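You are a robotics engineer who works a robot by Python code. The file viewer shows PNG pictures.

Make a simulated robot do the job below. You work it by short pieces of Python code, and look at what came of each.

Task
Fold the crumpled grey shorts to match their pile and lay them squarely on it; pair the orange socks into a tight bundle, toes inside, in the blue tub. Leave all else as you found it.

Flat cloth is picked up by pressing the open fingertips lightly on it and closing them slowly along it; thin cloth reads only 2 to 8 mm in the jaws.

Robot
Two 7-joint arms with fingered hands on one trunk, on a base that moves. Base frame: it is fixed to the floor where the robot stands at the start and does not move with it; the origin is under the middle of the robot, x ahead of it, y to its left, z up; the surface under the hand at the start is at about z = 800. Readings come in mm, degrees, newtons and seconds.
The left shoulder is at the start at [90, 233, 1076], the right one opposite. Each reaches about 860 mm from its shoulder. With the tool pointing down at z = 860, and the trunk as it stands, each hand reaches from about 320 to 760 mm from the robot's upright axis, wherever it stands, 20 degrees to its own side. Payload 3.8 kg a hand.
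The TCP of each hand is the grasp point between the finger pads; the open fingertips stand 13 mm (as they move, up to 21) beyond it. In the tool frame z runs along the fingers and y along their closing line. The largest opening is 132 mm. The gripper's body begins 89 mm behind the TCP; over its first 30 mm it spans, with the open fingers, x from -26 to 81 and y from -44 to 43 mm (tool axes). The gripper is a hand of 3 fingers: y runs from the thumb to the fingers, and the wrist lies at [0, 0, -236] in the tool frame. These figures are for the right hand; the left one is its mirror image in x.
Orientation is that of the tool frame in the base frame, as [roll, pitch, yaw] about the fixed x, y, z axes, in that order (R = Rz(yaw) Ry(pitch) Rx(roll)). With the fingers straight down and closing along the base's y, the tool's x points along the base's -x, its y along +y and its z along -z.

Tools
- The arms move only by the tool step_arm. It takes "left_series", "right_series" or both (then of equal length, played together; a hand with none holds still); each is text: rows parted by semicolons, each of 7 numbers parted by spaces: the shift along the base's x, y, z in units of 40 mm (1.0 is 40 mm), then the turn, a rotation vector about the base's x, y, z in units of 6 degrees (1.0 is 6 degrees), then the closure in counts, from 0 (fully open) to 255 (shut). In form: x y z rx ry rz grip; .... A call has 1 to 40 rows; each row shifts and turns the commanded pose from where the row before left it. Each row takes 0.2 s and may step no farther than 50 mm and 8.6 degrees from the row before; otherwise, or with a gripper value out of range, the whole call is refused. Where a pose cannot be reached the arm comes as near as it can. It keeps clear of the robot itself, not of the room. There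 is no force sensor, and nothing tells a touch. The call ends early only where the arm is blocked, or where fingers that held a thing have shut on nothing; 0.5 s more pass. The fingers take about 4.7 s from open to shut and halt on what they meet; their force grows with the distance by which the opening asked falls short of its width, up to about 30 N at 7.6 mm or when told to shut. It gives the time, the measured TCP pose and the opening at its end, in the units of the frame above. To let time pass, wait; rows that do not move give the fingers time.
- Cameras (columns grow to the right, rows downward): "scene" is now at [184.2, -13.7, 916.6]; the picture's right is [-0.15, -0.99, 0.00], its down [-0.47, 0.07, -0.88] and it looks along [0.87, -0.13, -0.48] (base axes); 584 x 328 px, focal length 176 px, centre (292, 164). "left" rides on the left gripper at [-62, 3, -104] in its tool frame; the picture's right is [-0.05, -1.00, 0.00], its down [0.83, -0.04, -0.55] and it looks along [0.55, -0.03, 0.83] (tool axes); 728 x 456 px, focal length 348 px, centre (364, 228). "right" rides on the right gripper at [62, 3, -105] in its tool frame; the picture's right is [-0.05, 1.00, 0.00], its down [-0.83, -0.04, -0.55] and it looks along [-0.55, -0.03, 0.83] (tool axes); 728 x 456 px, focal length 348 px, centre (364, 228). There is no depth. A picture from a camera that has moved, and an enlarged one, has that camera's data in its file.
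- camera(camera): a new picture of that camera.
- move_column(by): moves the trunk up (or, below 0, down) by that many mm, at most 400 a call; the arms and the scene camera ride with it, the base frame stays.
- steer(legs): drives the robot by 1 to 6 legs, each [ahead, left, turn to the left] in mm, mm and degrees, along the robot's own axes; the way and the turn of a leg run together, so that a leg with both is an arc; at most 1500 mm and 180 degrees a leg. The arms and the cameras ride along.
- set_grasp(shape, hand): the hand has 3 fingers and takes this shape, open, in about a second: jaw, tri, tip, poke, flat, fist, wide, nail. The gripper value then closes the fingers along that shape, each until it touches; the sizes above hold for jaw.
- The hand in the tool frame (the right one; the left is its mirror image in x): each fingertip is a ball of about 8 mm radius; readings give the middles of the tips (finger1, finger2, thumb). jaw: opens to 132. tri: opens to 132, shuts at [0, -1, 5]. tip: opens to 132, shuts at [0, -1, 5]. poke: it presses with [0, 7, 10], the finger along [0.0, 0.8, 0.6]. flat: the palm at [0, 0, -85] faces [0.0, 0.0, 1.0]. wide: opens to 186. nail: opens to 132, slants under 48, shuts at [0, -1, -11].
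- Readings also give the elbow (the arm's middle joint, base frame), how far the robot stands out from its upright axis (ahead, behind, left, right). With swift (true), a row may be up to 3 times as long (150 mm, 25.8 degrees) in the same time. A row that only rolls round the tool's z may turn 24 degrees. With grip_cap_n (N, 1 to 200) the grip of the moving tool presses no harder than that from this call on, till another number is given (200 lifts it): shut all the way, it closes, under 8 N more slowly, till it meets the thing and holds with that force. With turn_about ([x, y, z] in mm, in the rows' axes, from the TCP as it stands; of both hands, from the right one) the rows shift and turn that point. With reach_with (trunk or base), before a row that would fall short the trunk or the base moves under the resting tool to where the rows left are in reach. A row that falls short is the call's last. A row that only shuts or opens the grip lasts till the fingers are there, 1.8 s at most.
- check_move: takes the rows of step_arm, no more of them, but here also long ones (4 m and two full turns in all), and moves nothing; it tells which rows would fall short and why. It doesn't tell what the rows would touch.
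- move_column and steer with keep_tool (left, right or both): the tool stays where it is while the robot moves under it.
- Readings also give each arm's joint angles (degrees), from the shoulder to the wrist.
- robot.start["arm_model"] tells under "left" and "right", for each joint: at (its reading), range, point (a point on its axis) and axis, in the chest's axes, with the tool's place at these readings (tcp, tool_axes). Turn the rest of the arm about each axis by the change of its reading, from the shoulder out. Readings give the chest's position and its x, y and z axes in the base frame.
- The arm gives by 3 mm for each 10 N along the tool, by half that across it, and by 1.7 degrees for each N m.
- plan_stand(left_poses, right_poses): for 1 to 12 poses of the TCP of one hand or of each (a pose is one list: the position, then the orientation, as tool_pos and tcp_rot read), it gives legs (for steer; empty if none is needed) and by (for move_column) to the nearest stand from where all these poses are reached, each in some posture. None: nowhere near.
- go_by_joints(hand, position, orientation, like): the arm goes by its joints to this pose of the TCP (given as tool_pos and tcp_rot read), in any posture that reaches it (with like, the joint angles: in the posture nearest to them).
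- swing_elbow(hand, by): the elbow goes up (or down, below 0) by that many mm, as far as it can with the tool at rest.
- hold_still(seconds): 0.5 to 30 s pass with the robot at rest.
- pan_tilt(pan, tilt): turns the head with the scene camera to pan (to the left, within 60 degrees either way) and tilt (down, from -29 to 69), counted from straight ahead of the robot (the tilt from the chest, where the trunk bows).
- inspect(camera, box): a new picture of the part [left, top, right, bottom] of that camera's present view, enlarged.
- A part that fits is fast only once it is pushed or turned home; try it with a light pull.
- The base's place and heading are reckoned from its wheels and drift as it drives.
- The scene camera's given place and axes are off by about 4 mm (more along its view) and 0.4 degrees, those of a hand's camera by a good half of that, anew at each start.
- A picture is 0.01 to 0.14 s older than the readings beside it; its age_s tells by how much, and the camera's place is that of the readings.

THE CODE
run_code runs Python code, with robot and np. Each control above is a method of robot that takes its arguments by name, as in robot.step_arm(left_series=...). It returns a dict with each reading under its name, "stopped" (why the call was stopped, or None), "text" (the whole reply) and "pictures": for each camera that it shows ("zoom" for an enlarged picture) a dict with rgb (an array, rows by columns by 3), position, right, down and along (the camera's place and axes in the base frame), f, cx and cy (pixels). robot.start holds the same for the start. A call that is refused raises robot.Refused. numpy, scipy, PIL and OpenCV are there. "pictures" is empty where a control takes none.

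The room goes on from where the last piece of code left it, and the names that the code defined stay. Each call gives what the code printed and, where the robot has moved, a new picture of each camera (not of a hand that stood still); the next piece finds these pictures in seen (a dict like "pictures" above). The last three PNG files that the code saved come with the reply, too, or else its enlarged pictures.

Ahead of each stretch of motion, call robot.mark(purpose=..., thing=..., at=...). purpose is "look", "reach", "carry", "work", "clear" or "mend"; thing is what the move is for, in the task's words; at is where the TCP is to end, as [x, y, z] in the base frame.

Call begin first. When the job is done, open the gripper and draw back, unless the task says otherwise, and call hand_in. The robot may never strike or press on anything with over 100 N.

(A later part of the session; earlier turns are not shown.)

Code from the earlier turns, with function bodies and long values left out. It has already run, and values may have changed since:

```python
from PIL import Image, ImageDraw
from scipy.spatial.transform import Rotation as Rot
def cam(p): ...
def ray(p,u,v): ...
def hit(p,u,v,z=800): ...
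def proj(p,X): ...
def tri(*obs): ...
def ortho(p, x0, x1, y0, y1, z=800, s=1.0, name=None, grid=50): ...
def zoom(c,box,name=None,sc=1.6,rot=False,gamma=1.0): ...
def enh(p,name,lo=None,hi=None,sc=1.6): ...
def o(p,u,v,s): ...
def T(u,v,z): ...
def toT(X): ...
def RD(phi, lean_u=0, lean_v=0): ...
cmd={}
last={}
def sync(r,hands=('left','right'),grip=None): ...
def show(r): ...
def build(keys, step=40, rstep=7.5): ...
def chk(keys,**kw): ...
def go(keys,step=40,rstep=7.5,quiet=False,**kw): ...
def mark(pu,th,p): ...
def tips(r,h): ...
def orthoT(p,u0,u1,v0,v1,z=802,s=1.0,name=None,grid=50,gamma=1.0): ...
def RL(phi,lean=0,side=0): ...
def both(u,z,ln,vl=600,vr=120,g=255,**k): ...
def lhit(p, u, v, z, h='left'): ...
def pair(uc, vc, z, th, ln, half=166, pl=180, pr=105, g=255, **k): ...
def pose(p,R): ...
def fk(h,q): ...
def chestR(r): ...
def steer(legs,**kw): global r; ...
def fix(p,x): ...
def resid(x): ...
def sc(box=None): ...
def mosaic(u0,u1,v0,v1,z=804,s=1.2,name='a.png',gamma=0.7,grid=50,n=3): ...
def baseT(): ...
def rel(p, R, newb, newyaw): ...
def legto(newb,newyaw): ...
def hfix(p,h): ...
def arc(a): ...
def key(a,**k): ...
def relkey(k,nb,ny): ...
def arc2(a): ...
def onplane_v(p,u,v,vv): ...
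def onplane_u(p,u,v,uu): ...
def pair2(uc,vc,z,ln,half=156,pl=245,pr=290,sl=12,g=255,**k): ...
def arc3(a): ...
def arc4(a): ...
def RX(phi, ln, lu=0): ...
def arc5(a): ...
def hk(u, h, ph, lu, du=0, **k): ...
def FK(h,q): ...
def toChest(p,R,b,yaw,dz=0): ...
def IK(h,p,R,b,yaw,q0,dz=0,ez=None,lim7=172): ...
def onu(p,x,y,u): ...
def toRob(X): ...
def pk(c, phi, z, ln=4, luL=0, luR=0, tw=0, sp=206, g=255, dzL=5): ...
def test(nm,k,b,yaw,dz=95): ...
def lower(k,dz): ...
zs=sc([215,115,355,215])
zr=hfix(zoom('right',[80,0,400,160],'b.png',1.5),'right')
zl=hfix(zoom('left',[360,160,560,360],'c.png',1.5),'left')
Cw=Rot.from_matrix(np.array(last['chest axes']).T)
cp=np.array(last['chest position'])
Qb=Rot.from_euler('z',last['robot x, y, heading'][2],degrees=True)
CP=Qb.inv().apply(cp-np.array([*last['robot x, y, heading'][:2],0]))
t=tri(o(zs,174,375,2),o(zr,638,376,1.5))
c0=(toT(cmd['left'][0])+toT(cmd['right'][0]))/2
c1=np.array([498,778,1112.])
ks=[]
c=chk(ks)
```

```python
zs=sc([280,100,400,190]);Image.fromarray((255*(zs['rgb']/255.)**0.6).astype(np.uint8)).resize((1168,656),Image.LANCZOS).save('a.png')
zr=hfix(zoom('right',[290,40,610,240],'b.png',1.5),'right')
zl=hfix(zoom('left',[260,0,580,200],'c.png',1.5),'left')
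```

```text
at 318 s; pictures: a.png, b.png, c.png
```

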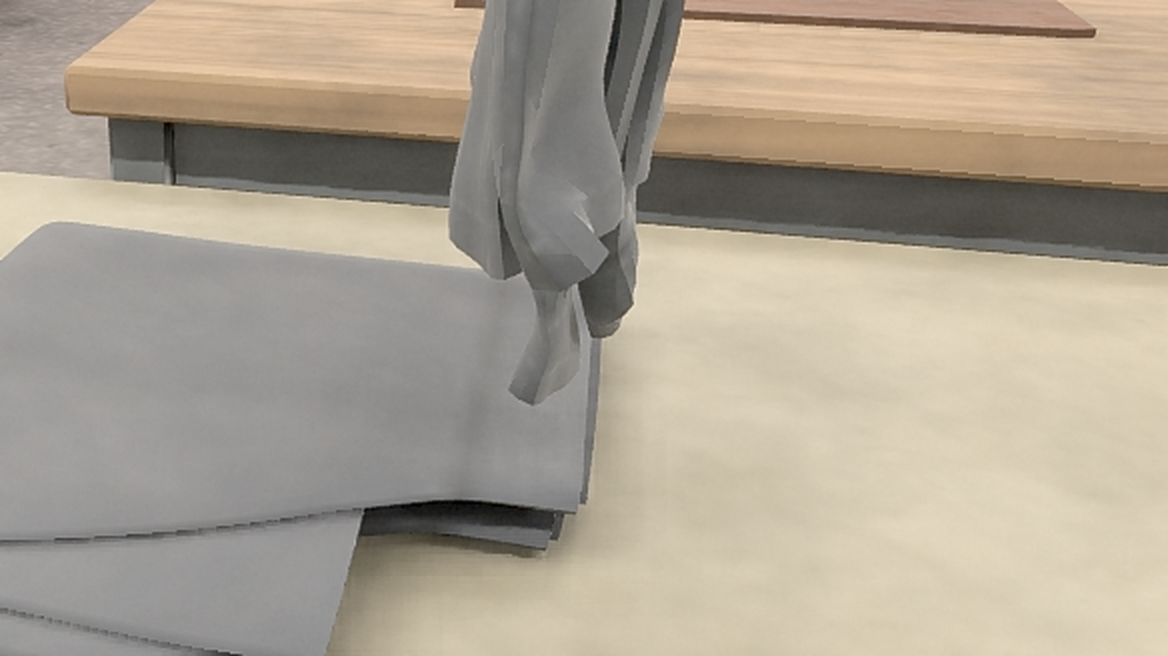

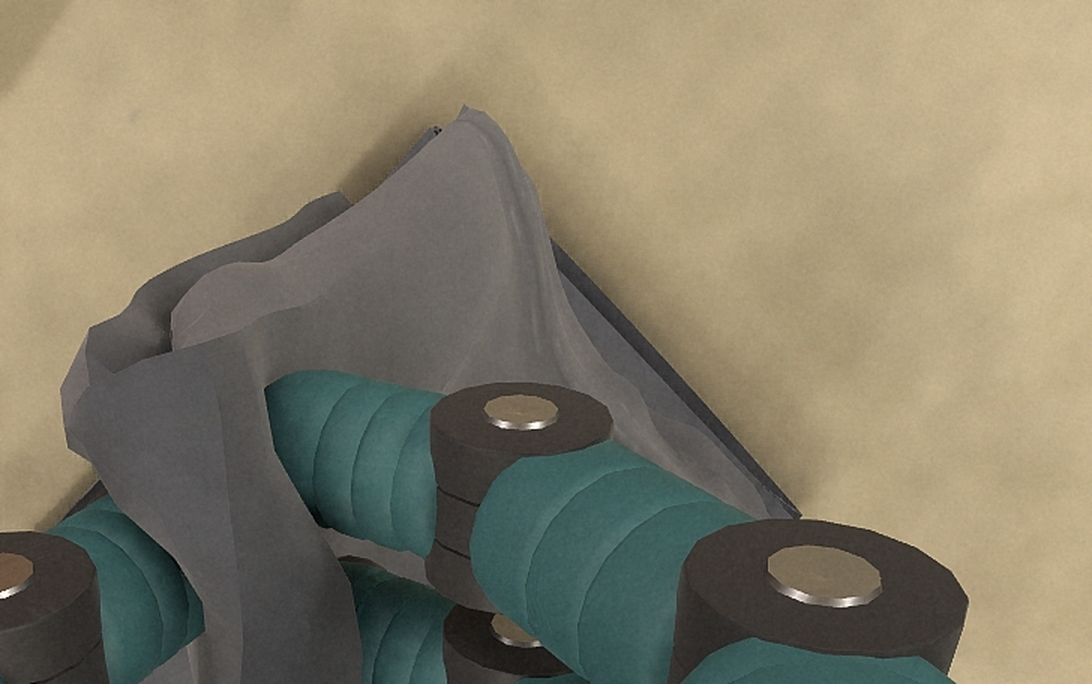

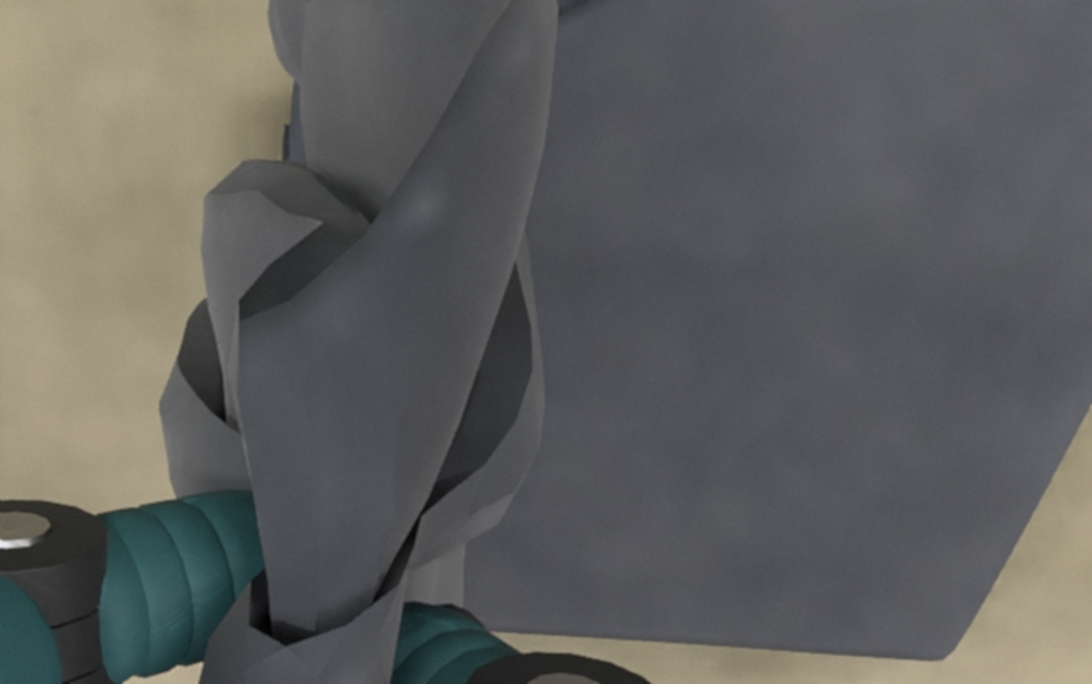

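```python
for nm,x,y,u in [('inner near',533,403,420),('inner mid',578,360,500),('outer near',598,336,425),('outer',632,305,450),('hem a',498,278,340),('hem a2',452,240,340),('hem b',555,291,325)]:
    print(nm,onu(zs,x/2,y/2,u))
print('waist corner',[toT(hit(*o(zr,466,105,1.5),z)).round() for z in(870,877,885)])
print('pile corner',[toT(hit(*o(zr,437,128,1.5),z)).round() for z in(810,820)],[toT(hit(*o(zr,800,517,1.5),z)).round() for z in(810,820)])
print('hem far',[toT(hit(*o(zr,338,193,1.5),z)).round() for z in(950,965)])
print('pile far edge L',[toT(hit(*o(zl,x,y,1.5),826)).round() for x,y in[(500,632),(948,658),(1090,405)]])
```

```text
inner near [420. 773. 859.]
inner mid [500. 757. 836.]
outer near [425. 756. 882.]
outer [450. 745. 882.]
hem a [340. 786. 935.]
hem a2 [340. 798. 943.]
hem b [325. 773. 939.]
waist corner [array([611., 730., 870.]), array([611., 730., 877.]), array([611., 730., 885.])]
pile corner [array([613., 740., 810.]), array([613., 740., 820.])] [array([435., 745., 810.]), array([439., 745., 820.])]
hem far [array([618., 761., 950.]), array([618., 759., 965.])]
pile far edge L [array([616., 835., 826.]), array([ 616., 1017.,  826.]), array([ 504., 1021.,  826.])]
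at 318 s; pictures: none, as the robot has not moved
```

```python
ks=[pk((497,745),360,1088,2,15,15,48,sp=200),pk((497,805),360,1020,4,14,16,45,sp=200),pk((496,862),360,964,5,14,17,43,sp=200)]
for k,n in zip(ks,(3,5,5)):k['n']=n
c=chk(ks)
if 'every row is in reach' in c['text']:
    mark('carry','grey shorts',T(496,862,964))
    r=go(ks)
    zoom('scene',[210,60,400,210],'b.png',2.0,gamma=0.7)
```

```text
13 rows: right hand would fall short: row 12, 13 (row 12: joint 7 at its end (1 is at the shoulder); short by 5.0 mm and 0.0 degrees; the last pose is in reach with the trunk moved by -100.0 mm; with reach_with the robot looks for a place from which the rows are in reach)
left fingertips at the last pose, as now bent (base frame): [[817.0, 790.0, 964.0], [840.0, 785.0, 969.0], [831.0, 806.0, 967.0]]
right fingertips at the last pose, as now bent (base frame): [[1028.0, 753.0, 961.0], [1012.0, 770.0, 955.0], [1034.0, 774.0, 963.0]]
at 318 s; pictures: scene
```

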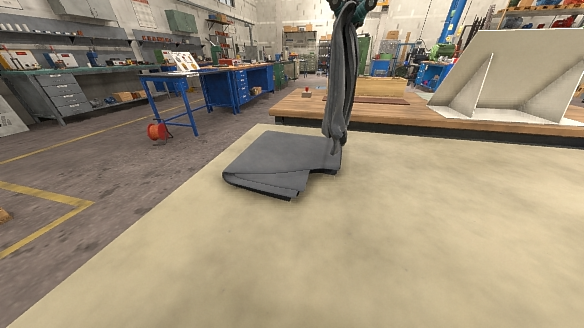

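```python
ks=[pk((497,745),360,1088,2,15,16,48,sp=200),pk((497,805),360,1020,2,14,18,47,sp=200),pk((496,858),360,968,2,14,20,46,sp=200)]
for k,n in zip(ks,(3,5,5)):k['n']=n
c=chk(ks)
if 'every row is in reach' in c['text']:
    mark('carry','grey shorts',T(496,858,968))
    r=go(ks)
    zoom('scene',[210,60,400,210],'b.png',2.0,gamma=0.7)
```

```text
13 rows: every row is in reach
left fingertips at the last pose, as now bent (base frame): [[816.0, 786.0, 968.0], [840.0, 781.0, 973.0], [830.0, 802.0, 971.0]]
right fingertips at the last pose, as now bent (base frame): [[1027.0, 749.0, 964.0], [1012.0, 767.0, 958.0], [1034.0, 770.0, 968.0]]
t 321.7 stopped None base [288.9, 710.9, 27.8] chest [274.0, 706.0, 1180.0]
left T [396.  857.2 972.8] err [-0.1 -0.7 -0.2] 0.1 w 10.9 tips [[-11.8, 8.9, 3.6], [11.5, 10.4, 4.5], [0.6, -9.9, 1.7]] q [111.6, 6.2, -90.1, 51.2, -76.1, 67.7, 120.6]
right T [595.3 857.7 967.7] err [-0.7 -0.2 -0.3] 0.3 w 12.0 tips [[12.0, 10.2, 4.4], [-11.2, 13.5, 3.8], [-0.4, -8.0, 0.9]] q [94.8, 43.0, -83.4, 46.6, 83.2, -77.0, -163.0]
at 322 s; pictures: scene, right, left, b.png
```

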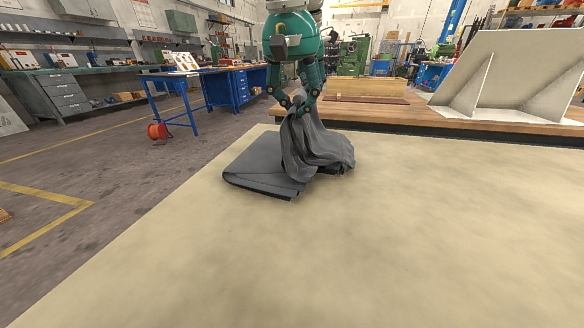

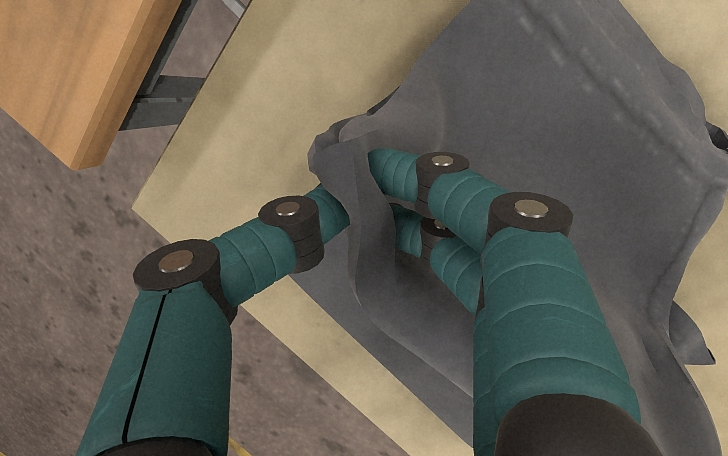

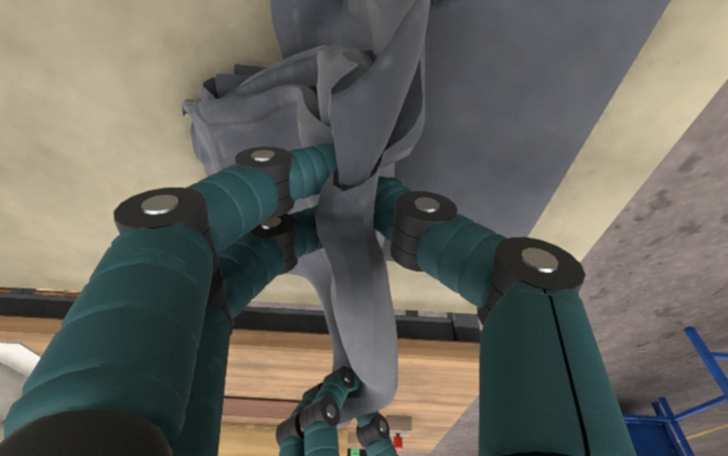

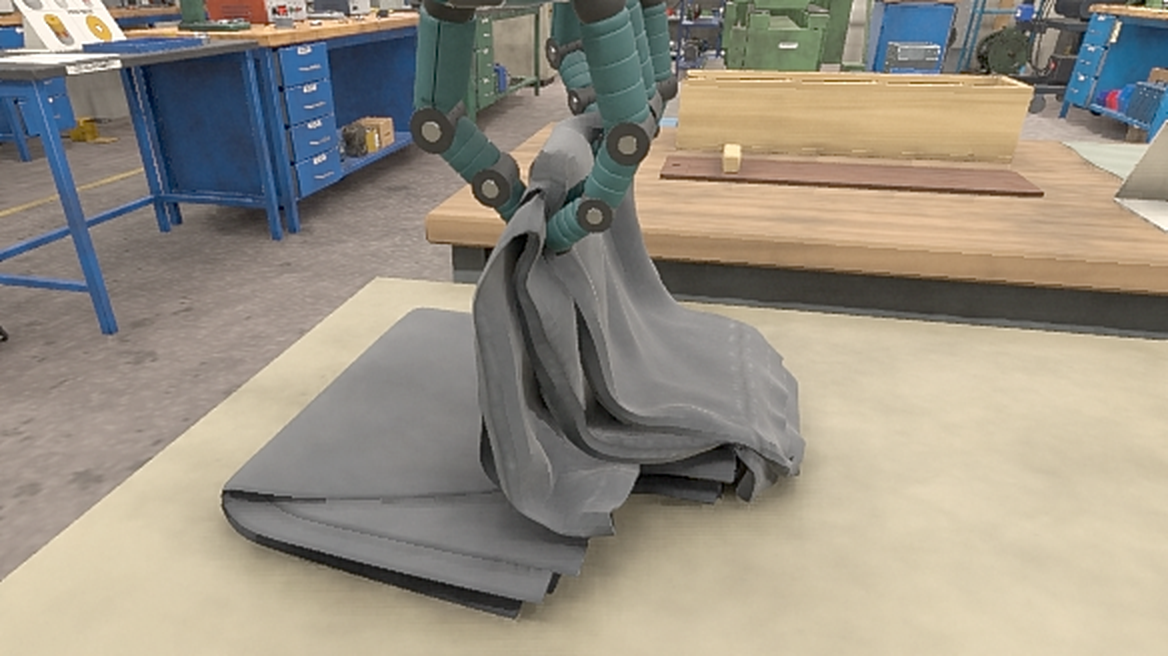

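```python
k0=dict(left=tuple(cmd['left']),right=tuple(cmd['right']))
ks=[k0,pk((495,930),360,905,3,14,20,38,sp=201),pk((494,995),360,848,5,14,20,31,sp=202),pk((494,1035),360,848,0,14,20,31,sp=202)]
for b,yaw in [((-133,855),38),((-140,855),37)]:
    c=chk([relkey(k,b,yaw) for k in ks],step=45,rstep=8)
    if b[0]==-133: ok='every row is in reach' in c['text']
if ok:
    mark('carry','grey shorts',T(496,858,968))
    steer([legto((-133,855),38)],keep_tool='both')
    zoom('scene',[240,60,460,230],'b.png',2.0,gamma=0.7)
```

```text
11 rows: left hand would fall short: row 5 (row 5: joint 2 at its end (1 is at the shoulder); short by 9.0 mm and 0.0 degrees; another posture of the arm reaches the last pose; with reach_with the robot looks for a place from which the rows are in reach)
right hand would fall short: row 10 (row 10: joint 7 at its end (1 is at the shoulder); short by 20.0 mm and 2.0 degrees; another posture of the arm reaches the last pose; with reach_with the robot looks for a place from which the rows are in reach)
left fingertips at the last pose, as now bent (base frame): [[826.0, 787.0, 848.0], [849.0, 782.0, 852.0], [840.0, 804.0, 851.0]]
right fingertips at the last pose, as now bent (base frame): [[1041.0, 743.0, 845.0], [1023.0, 757.0, 838.0], [1043.0, 765.0, 848.0]]
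10 rows: left hand would fall short: row 4 (row 4: joint 2 at its end (1 is at the shoulder); short by 17.0 mm and 0.0 degrees; another posture of the arm reaches the last pose; with reach_with the robot looks for a place from which the rows are in reach)
right hand would fall short: row 9 (row 9: joint 7 at its end (1 is at the shoulder); short by 41.0 mm and 4.0 degrees; another posture of the arm reaches the last pose; with reach_with the robot looks for a place from which the rows are in reach)
left fingertips at the last pose, as now bent (base frame): [[831.0, 796.0, 848.0], [854.0, 791.0, 852.0], [846.0, 813.0, 851.0]]
right fingertips at the last pose, as now bent (base frame): [[1047.0, 755.0, 845.0], [1028.0, 768.0, 838.0], [1049.0, 777.0, 848.0]]
at 325 s; pictures: scene
```

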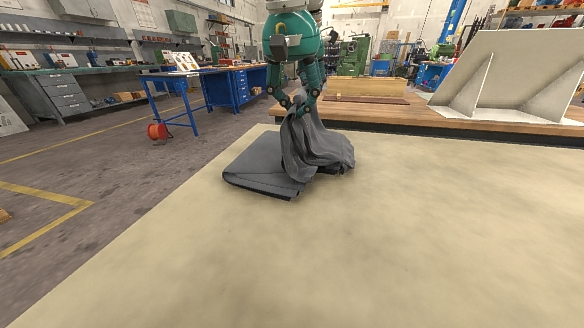

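```python
for tw,luR in [(34,22),(38,22)]:
  ks=[k0,pk((495,930),360,905,0,14,luR,tw+6,sp=201),pk((494,995),360,848,0,14,luR,tw,sp=202),pk((494,1035),360,848,-4,14,luR,tw,sp=202)]
  for b,yaw in [((-130,830),37),((-130,850),34),((-138,830),36),((-130,810),36)]:
    rows,cur=build([relkey(k,b,yaw) for k in ks],25,6)
    c=robot.check_move(**{h+'_series':'; '.join(v) for h,v in rows.items()})
    print(tw,b,yaw,len(rows['left']),[l[:110] for l in c['text'].split('\n') if 'fingertips' not in l])
```

```text
34 (-130, 830) 37 16 ['every row is in reach']
34 (-130, 850) 34 16 ['every row is in reach']
34 (-138, 830) 36 16 ['right hand would fall short: row 16 (row 16: joint 7 at its end (1 is at the shoulder); short by 3.0 mm and 0.']
34 (-130, 810) 36 15 ['right hand would fall short: row 14 (row 14: joint 7 at its end (1 is at the shoulder); short by 3.0 mm and 0.']
38 (-130, 830) 37 16 ['every row is in reach']
38 (-130, 850) 34 16 ['every row is in reach']
38 (-138, 830) 36 16 ['every row is in reach']
38 (-130, 810) 36 15 ['every row is in reach']
at 329 s; pictures: scene
```

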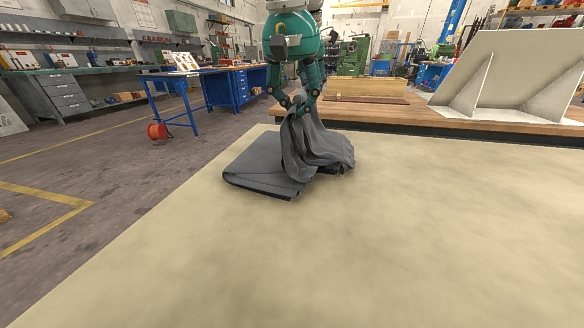

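```python
mark('carry','grey shorts',T(496,858,968))
steer([legto((-130,836),36)],keep_tool='both')
zoom('scene',[240,60,460,230],'b.png',2.0,gamma=0.7)
mosaic(250,700,650,1120,z=826,s=2,name='a.png')
```

```text
t 335.2 stopped stopped in leg 1: the robot was blocked (the scanner: something stands in the base's way); the commanded pose is now the measured one base [303.0, 830.6, 27.9] chest [288.8, 824.5, 1179.9]
left T [397.8 857.7 972.6] err [0. 0. 0.] 0.0 w 10.9 tips [[-11.8, 8.9, 3.6], [11.5, 10.4, 4.5], [0.6, -9.9, 1.7]] q [116.3, -12.1, -88.0, 34.8, -74.7, 70.4, 123.5]
right T [595.7 857.6 966.6] err [0. 0. 0.] 0.0 w 12.0 tips [[12.0, 10.2, 4.4], [-11.2, 13.5, 3.8], [-0.4, -8.0, 0.9]] q [90.2, 65.7, -83.4, 72.6, 82.6, -74.4, -159.0]
base T [-130.  820.    0.] 36.0
at 335 s; pictures: scene, b.png, a.png
```

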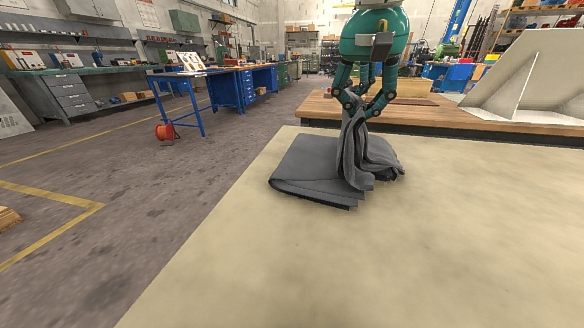

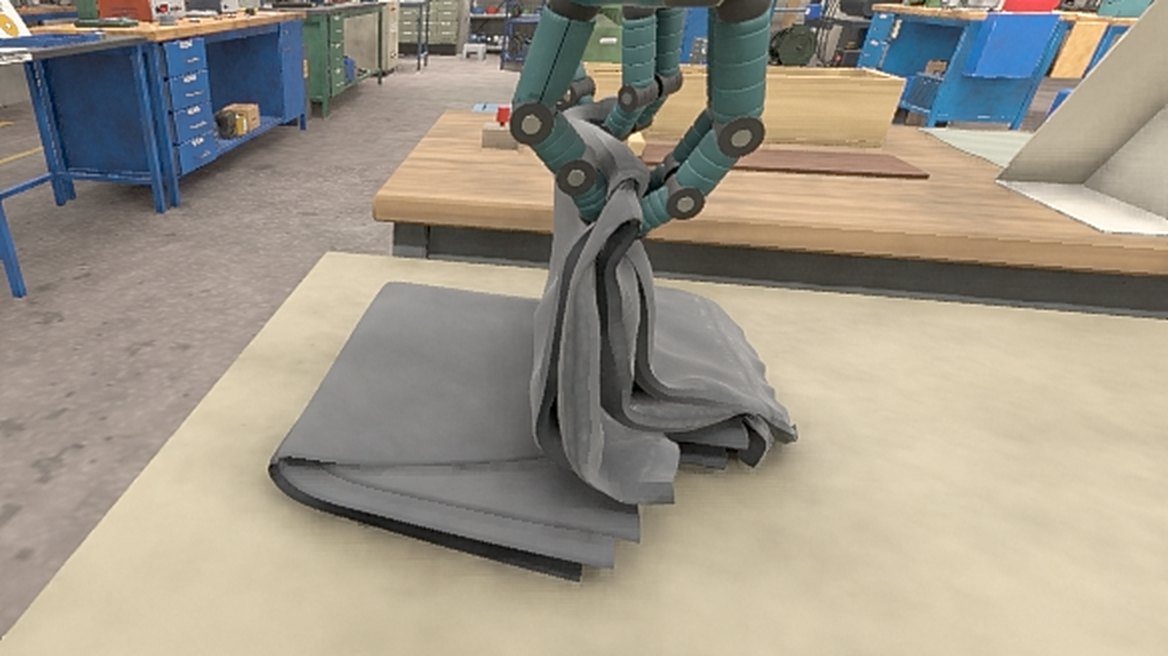

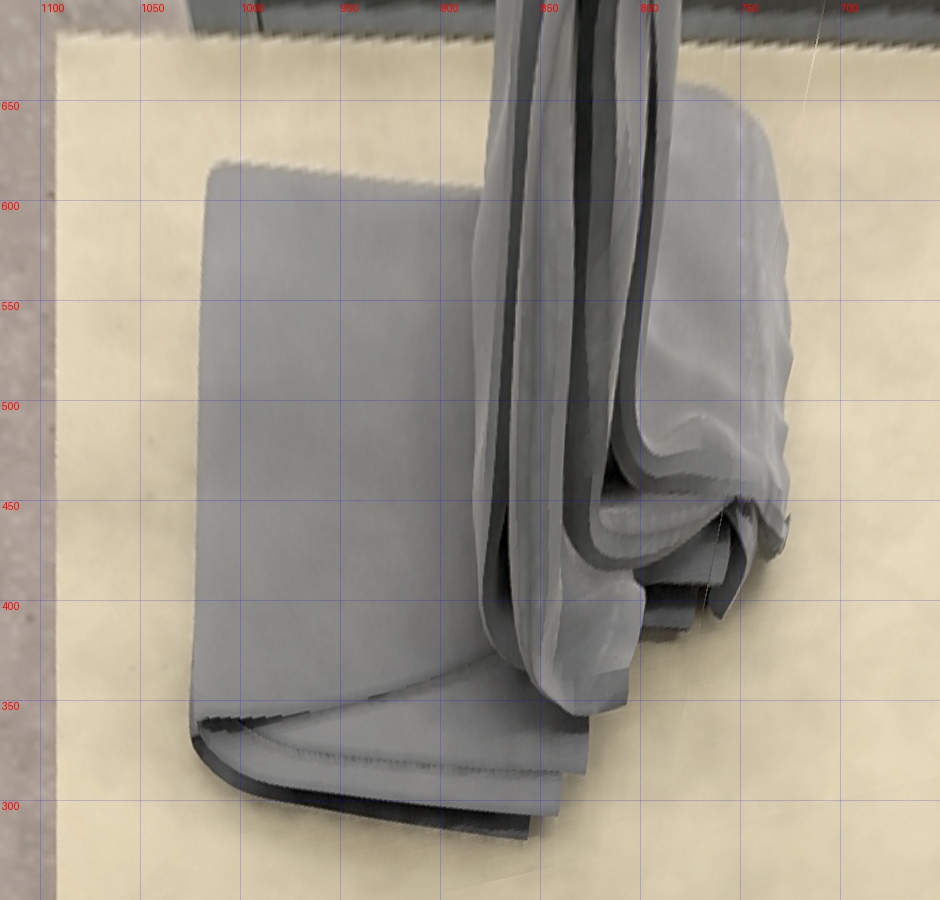

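```python
ks=[pk((495,932),360,906,1,14,22,41,sp=201),pk((494,975),360,868,2,14,22,37,sp=202),pk((494,994),360,849,2,14,22,36,sp=202)]
for k,n in zip(ks,(6,4,3)):k['n']=n
c=chk(ks+[pk((494,1034),360,849,-4,14,22,36,sp=202)],step=20)
if 'every row is in reach' in c['text']:
    mark('carry','grey shorts',T(494,994,849))
    r=go(ks)
    zoom('scene',[240,90,440,230],'b.png',2.0,gamma=0.7)
    mosaic(250,700,650,1120,z=834,s=2,name='a.png')
```

```text
15 rows: every row is in reach
left fingertips at the last pose, as now bent (base frame): [[838.0, 961.0, 848.0], [862.0, 957.0, 853.0], [852.0, 978.0, 853.0]]
right fingertips at the last pose, as now bent (base frame): [[1054.0, 925.0, 846.0], [1037.0, 939.0, 838.0], [1057.0, 946.0, 850.0]]
t 338.3 stopped None base [302.9, 830.5, 27.9] chest [286.8, 823.1, 1180.3]
left T [392.5 990.  857.6] err [-1.  -3.9  3.6] 0.3 w 10.9 tips [[-12.0, 10.1, 3.1], [11.7, 9.0, 4.2], [0.6, -9.9, 1.7]] q [100.6, 1.4, -95.8, 45.5, -80.3, 58.5, 117.9]
right T [594.  990.4 854. ] err [-1.5 -3.4  5. ] 0.4 w 12.5 tips [[12.0, 10.2, 4.4], [-11.2, 13.5, 3.8], [-0.4, -8.0, 0.9]] q [85.5, 33.0, -84.1, 35.9, 77.1, -66.2, -171.8]
at 338 s; pictures: scene, right, left, b.png, a.png
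```

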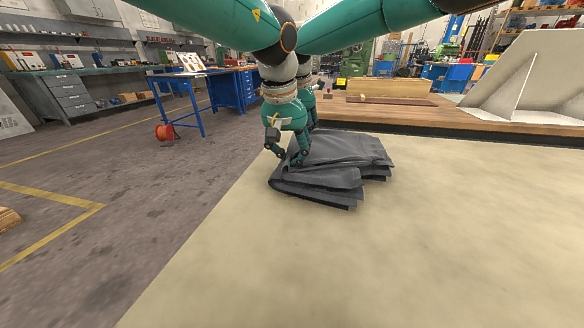

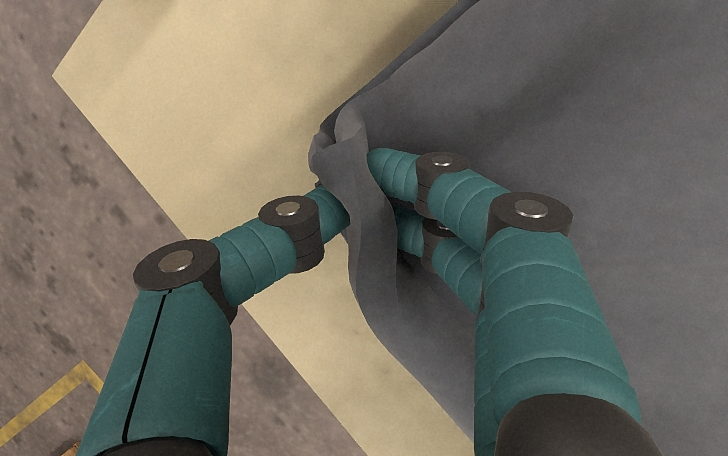

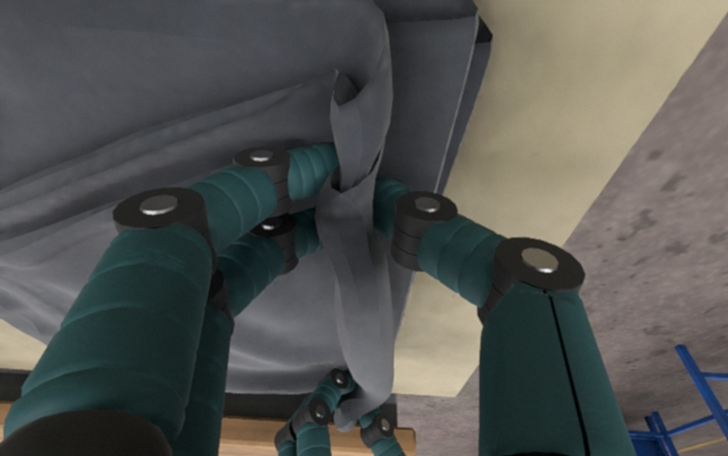

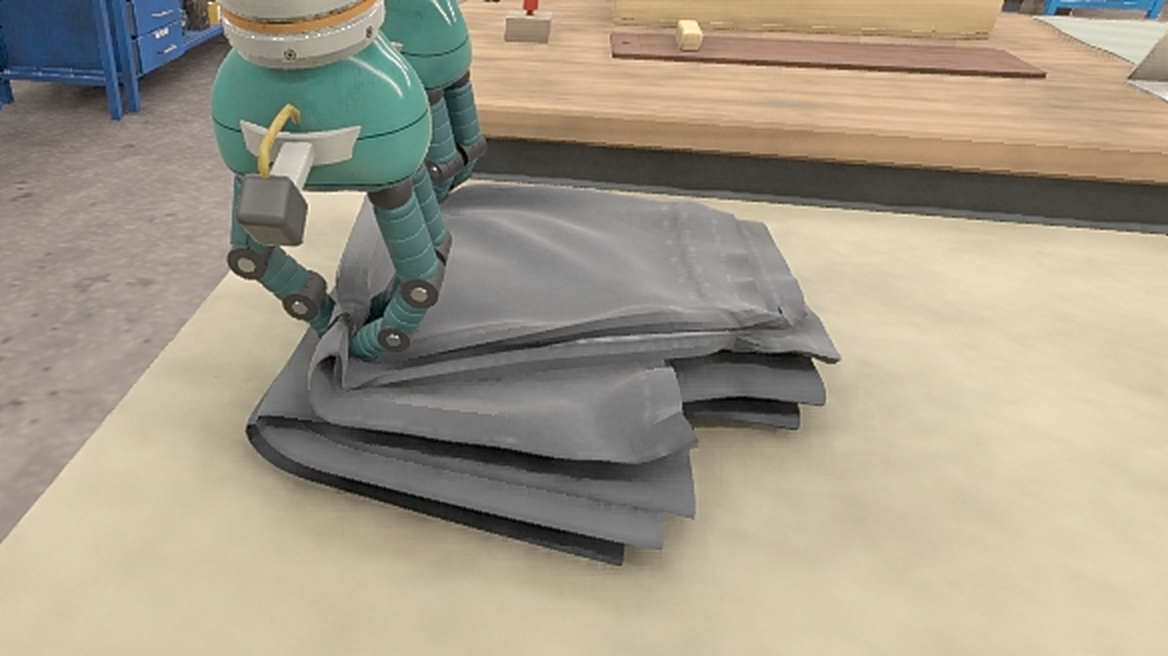

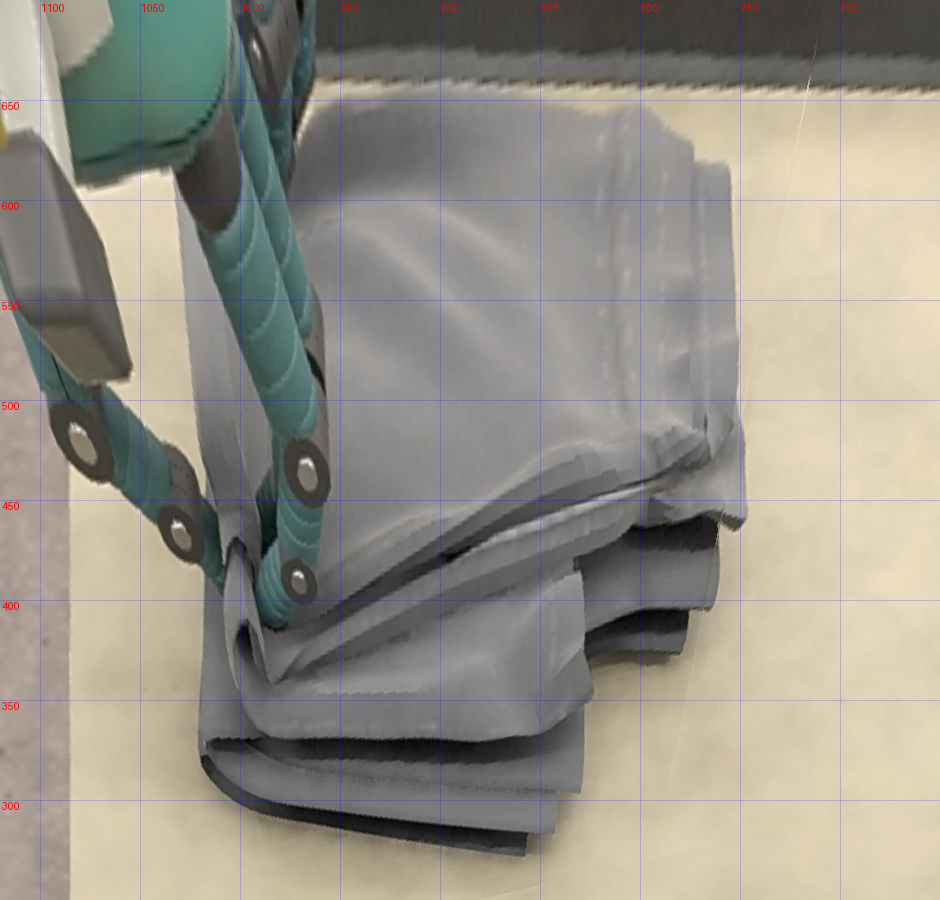

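```python
pr=hfix(robot.camera(camera='right')['pictures']['right'],'right');pl=hfix(robot.camera(camera='left')['pictures']['left'],'left')
orthoT(pr,480,700,820,1080,z=830,s=3,name='a.png',grid=20,gamma=0.7)
orthoT(pl,300,700,820,1080,z=832,s=2.5,name='c.png',grid=20,gamma=0.6)
zs=sc([310,115,410,215]);Image.fromarray((255*(zs['rgb']/255.)**0.7).astype(np.uint8)).resize((1168,656),Image.LANCZOS).save('b.png')
r=robot.camera(camera='scene');show(r) if 'left_tool_pos' in r else None
```

```text
at 338 s; pictures: a.png, c.png, b.png
```

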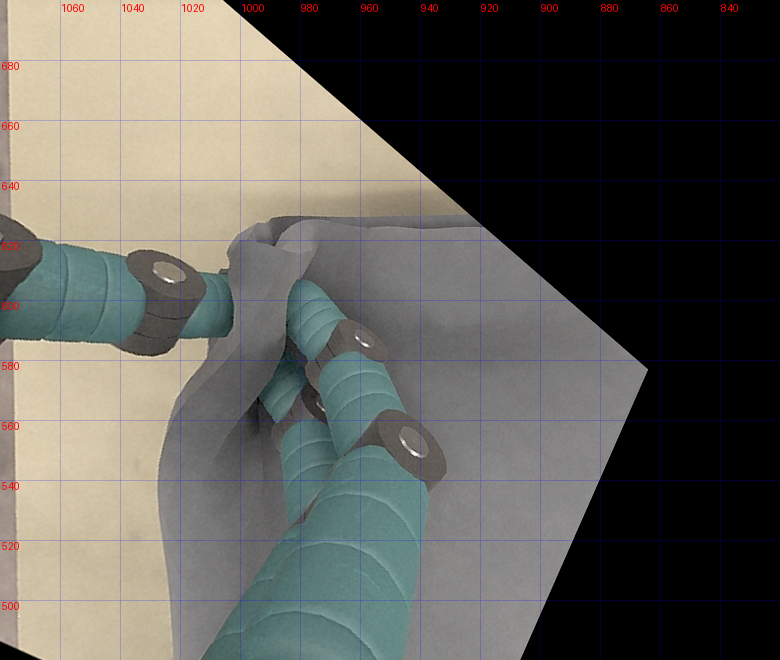

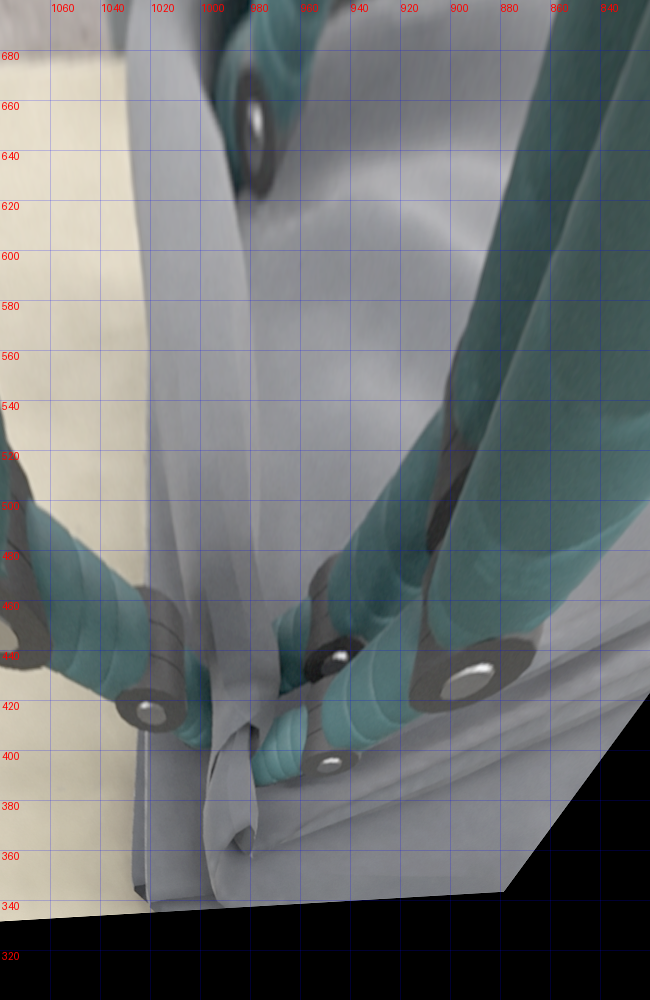

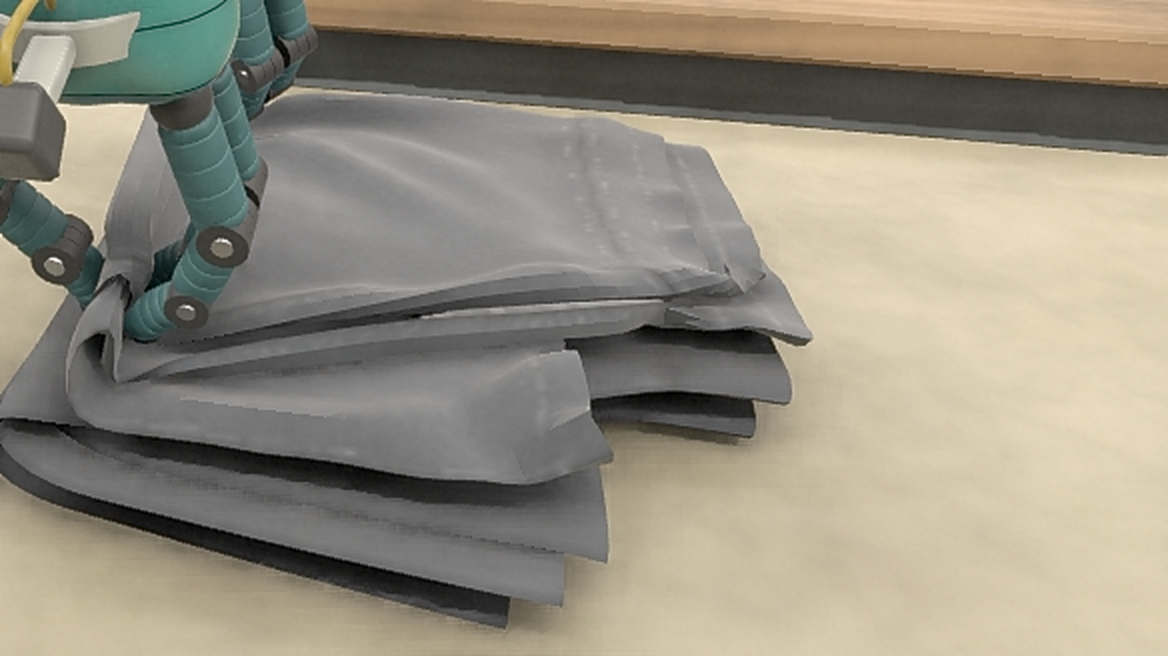

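```python
ks=[pk((484,994),360,857,2,14,22,37,sp=202,dzL=4)];ks[0]['n']=3
k2=[pk((484,994),360,859,2,14,22,37,sp=202,g=205,dzL=4),pk((484,1030),360,862,-3,14,22,39,sp=202,g=205,dzL=4),pk((480,1042),360,915,-6,14,22,42,sp=202,g=205,dzL=4)]
for k,n in zip(k2,(4,4,3)):k['n']=n
c=chk(ks+k2)
if 'every row is in reach' in c['text']:
    mark('carry','grey shorts',T(484,994,857));r=go(ks)
    mark('clear','grey shorts',T(480,1042,915));r=go(k2)
    zoom('scene',[240,90,440,230],'b.png',2.0,gamma=0.7)
    mosaic(250,700,650,1120,z=838,s=2,name='a.png')
```

```text
14 rows: every row is in reach
left fingertips at the last pose, as now bent (base frame): [[826.0, 970.0, 912.0], [849.0, 968.0, 917.0], [839.0, 988.0, 918.0]]
right fingertips at the last pose, as now bent (base frame): [[1041.0, 934.0, 911.0], [1024.0, 951.0, 903.0], [1044.0, 955.0, 917.0]]
t 339.3 stopped None base [303.0, 830.7, 27.9] chest [289.0, 824.3, 1179.7]
left T [383.7 992.6 862.1] err [ 0.5 -1.5  1.1] 0.2 w 10.9 tips [[-12.0, 10.1, 3.1], [12.1, 10.1, 4.3], [0.6, -9.9, 1.7]] q [101.9, 4.5, -96.6, 52.0, -81.4, 57.7, 121.8]
right T [584.5 994.5 857.8] err [-0.4  0.5  0.8] 0.5 w 12.5 tips [[12.0, 10.2, 4.4], [-11.2, 13.5, 3.8], [-0.4, -8.0, 0.9]] q [86.0, 36.0, -84.5, 43.2, 75.9, -67.1, -166.1]
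t 343.2 stopped None base [303.0, 830.6, 27.9] chest [288.9, 824.5, 1179.8]
left T [ 378.7 1041.8  919.3] err [-0.3 -0.2  0.3] 0.2 w 25.3 tips [[-11.0, 21.3, 5.4], [11.5, 21.1, 4.9], [0.1, -21.8, 4.2]] q [108.7, 10.2, -98.1, 58.0, -82.5, 63.5, 125.0]
right T [ 581.  1041.9  915.3] err [-0.  -0.1  0.3] 0.2 w 26.4 tips [[11.8, 20.3, 4.4], [-12.0, 21.0, 4.8], [0.0, -22.0, 4.1]] q [91.1, 37.1, -85.2, 48.9, 74.4, -65.3, -155.6]
at 343 s; pictures: scene, right, left, b.png, a.png
```

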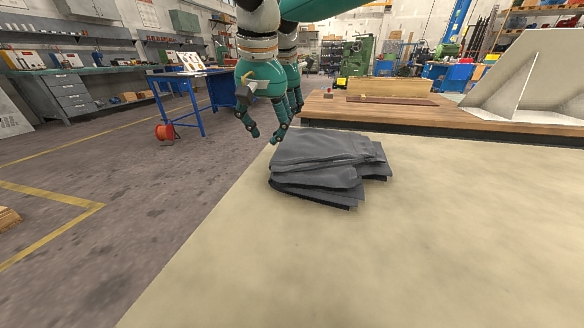

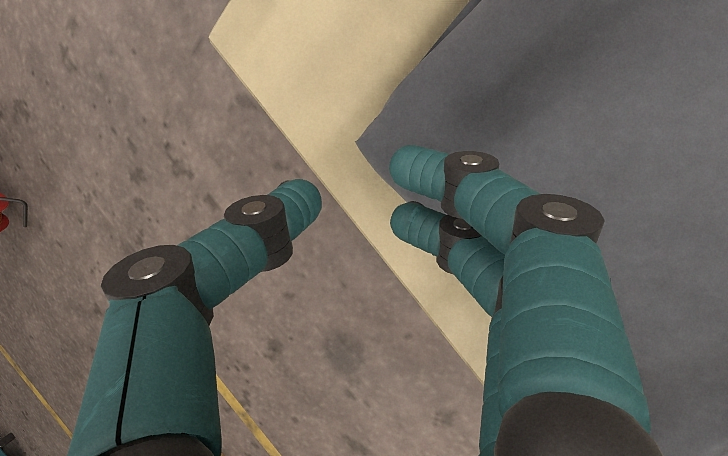

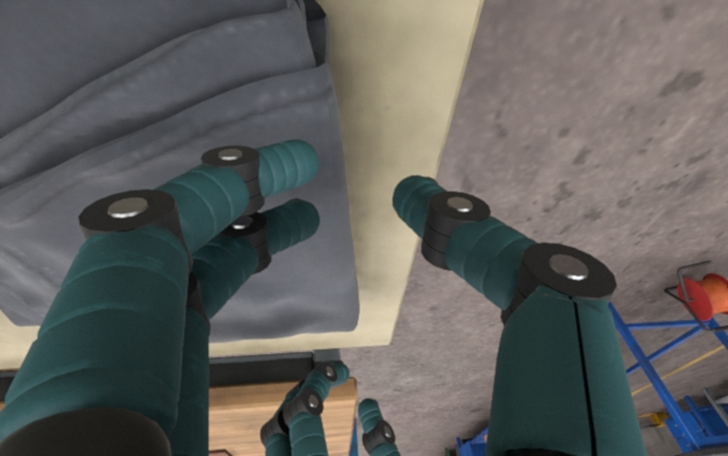

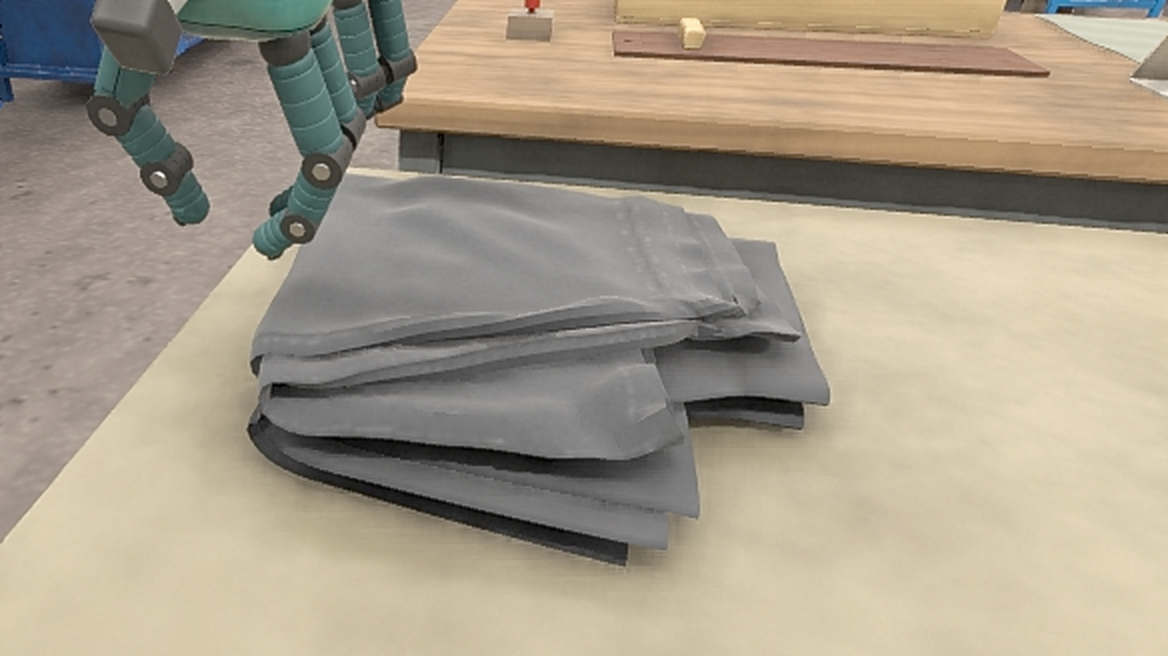

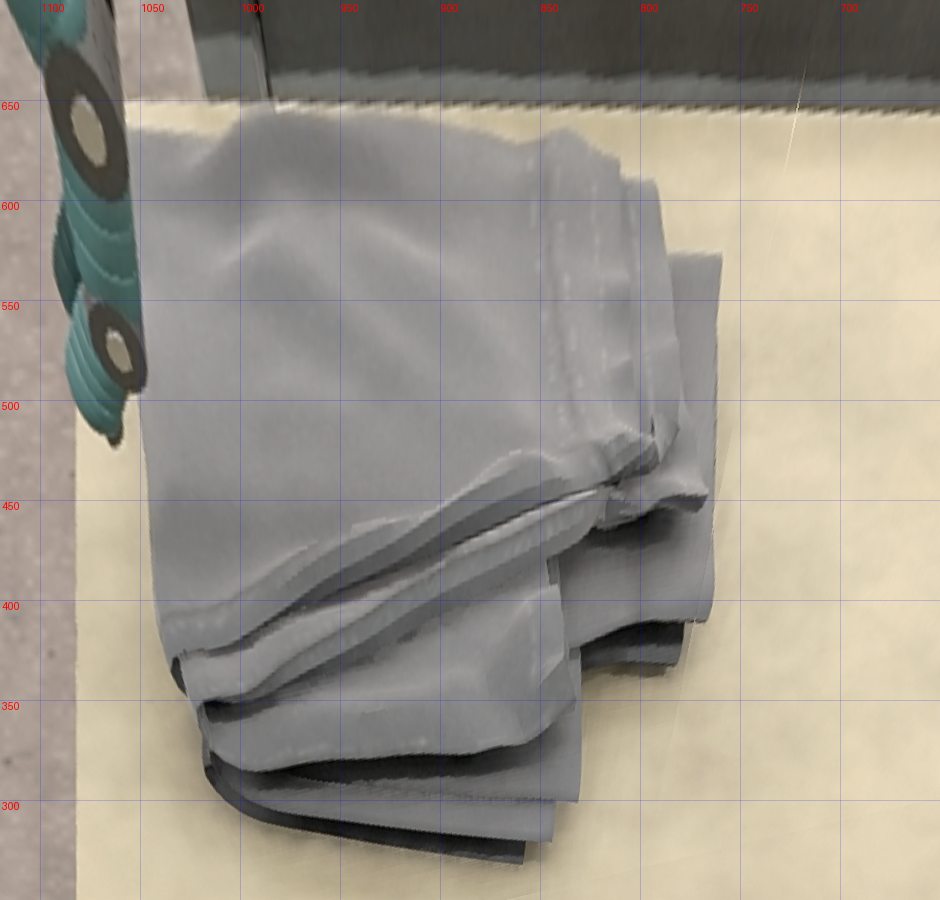

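```python
pr=hfix(robot.camera(camera='right')['pictures']['right'],'right');pl=hfix(robot.camera(camera='left')['pictures']['left'],'left')
t=tri((pr,356,143),(pl,357,326));print('fold far',toT(t[0]).round(),t[1])
orthoT(pr,440,700,820,1100,z=840,s=3,name='a.png',grid=20,gamma=0.7)
orthoT(pl,280,700,780,1100,z=840,s=2.5,name='c.png',grid=20,gamma=0.6)
zs=sc([255,115,405,215]);Image.fromarray((255*(zs['rgb']/255.)**0.7).astype(np.uint8)).resize((1168,656),Image.LANCZOS).save('b.png')
```

```text
fold far [ 611. 1056.  849.] [4.4 4.4]
at 343 s; pictures: a.png, c.png, b.png
```

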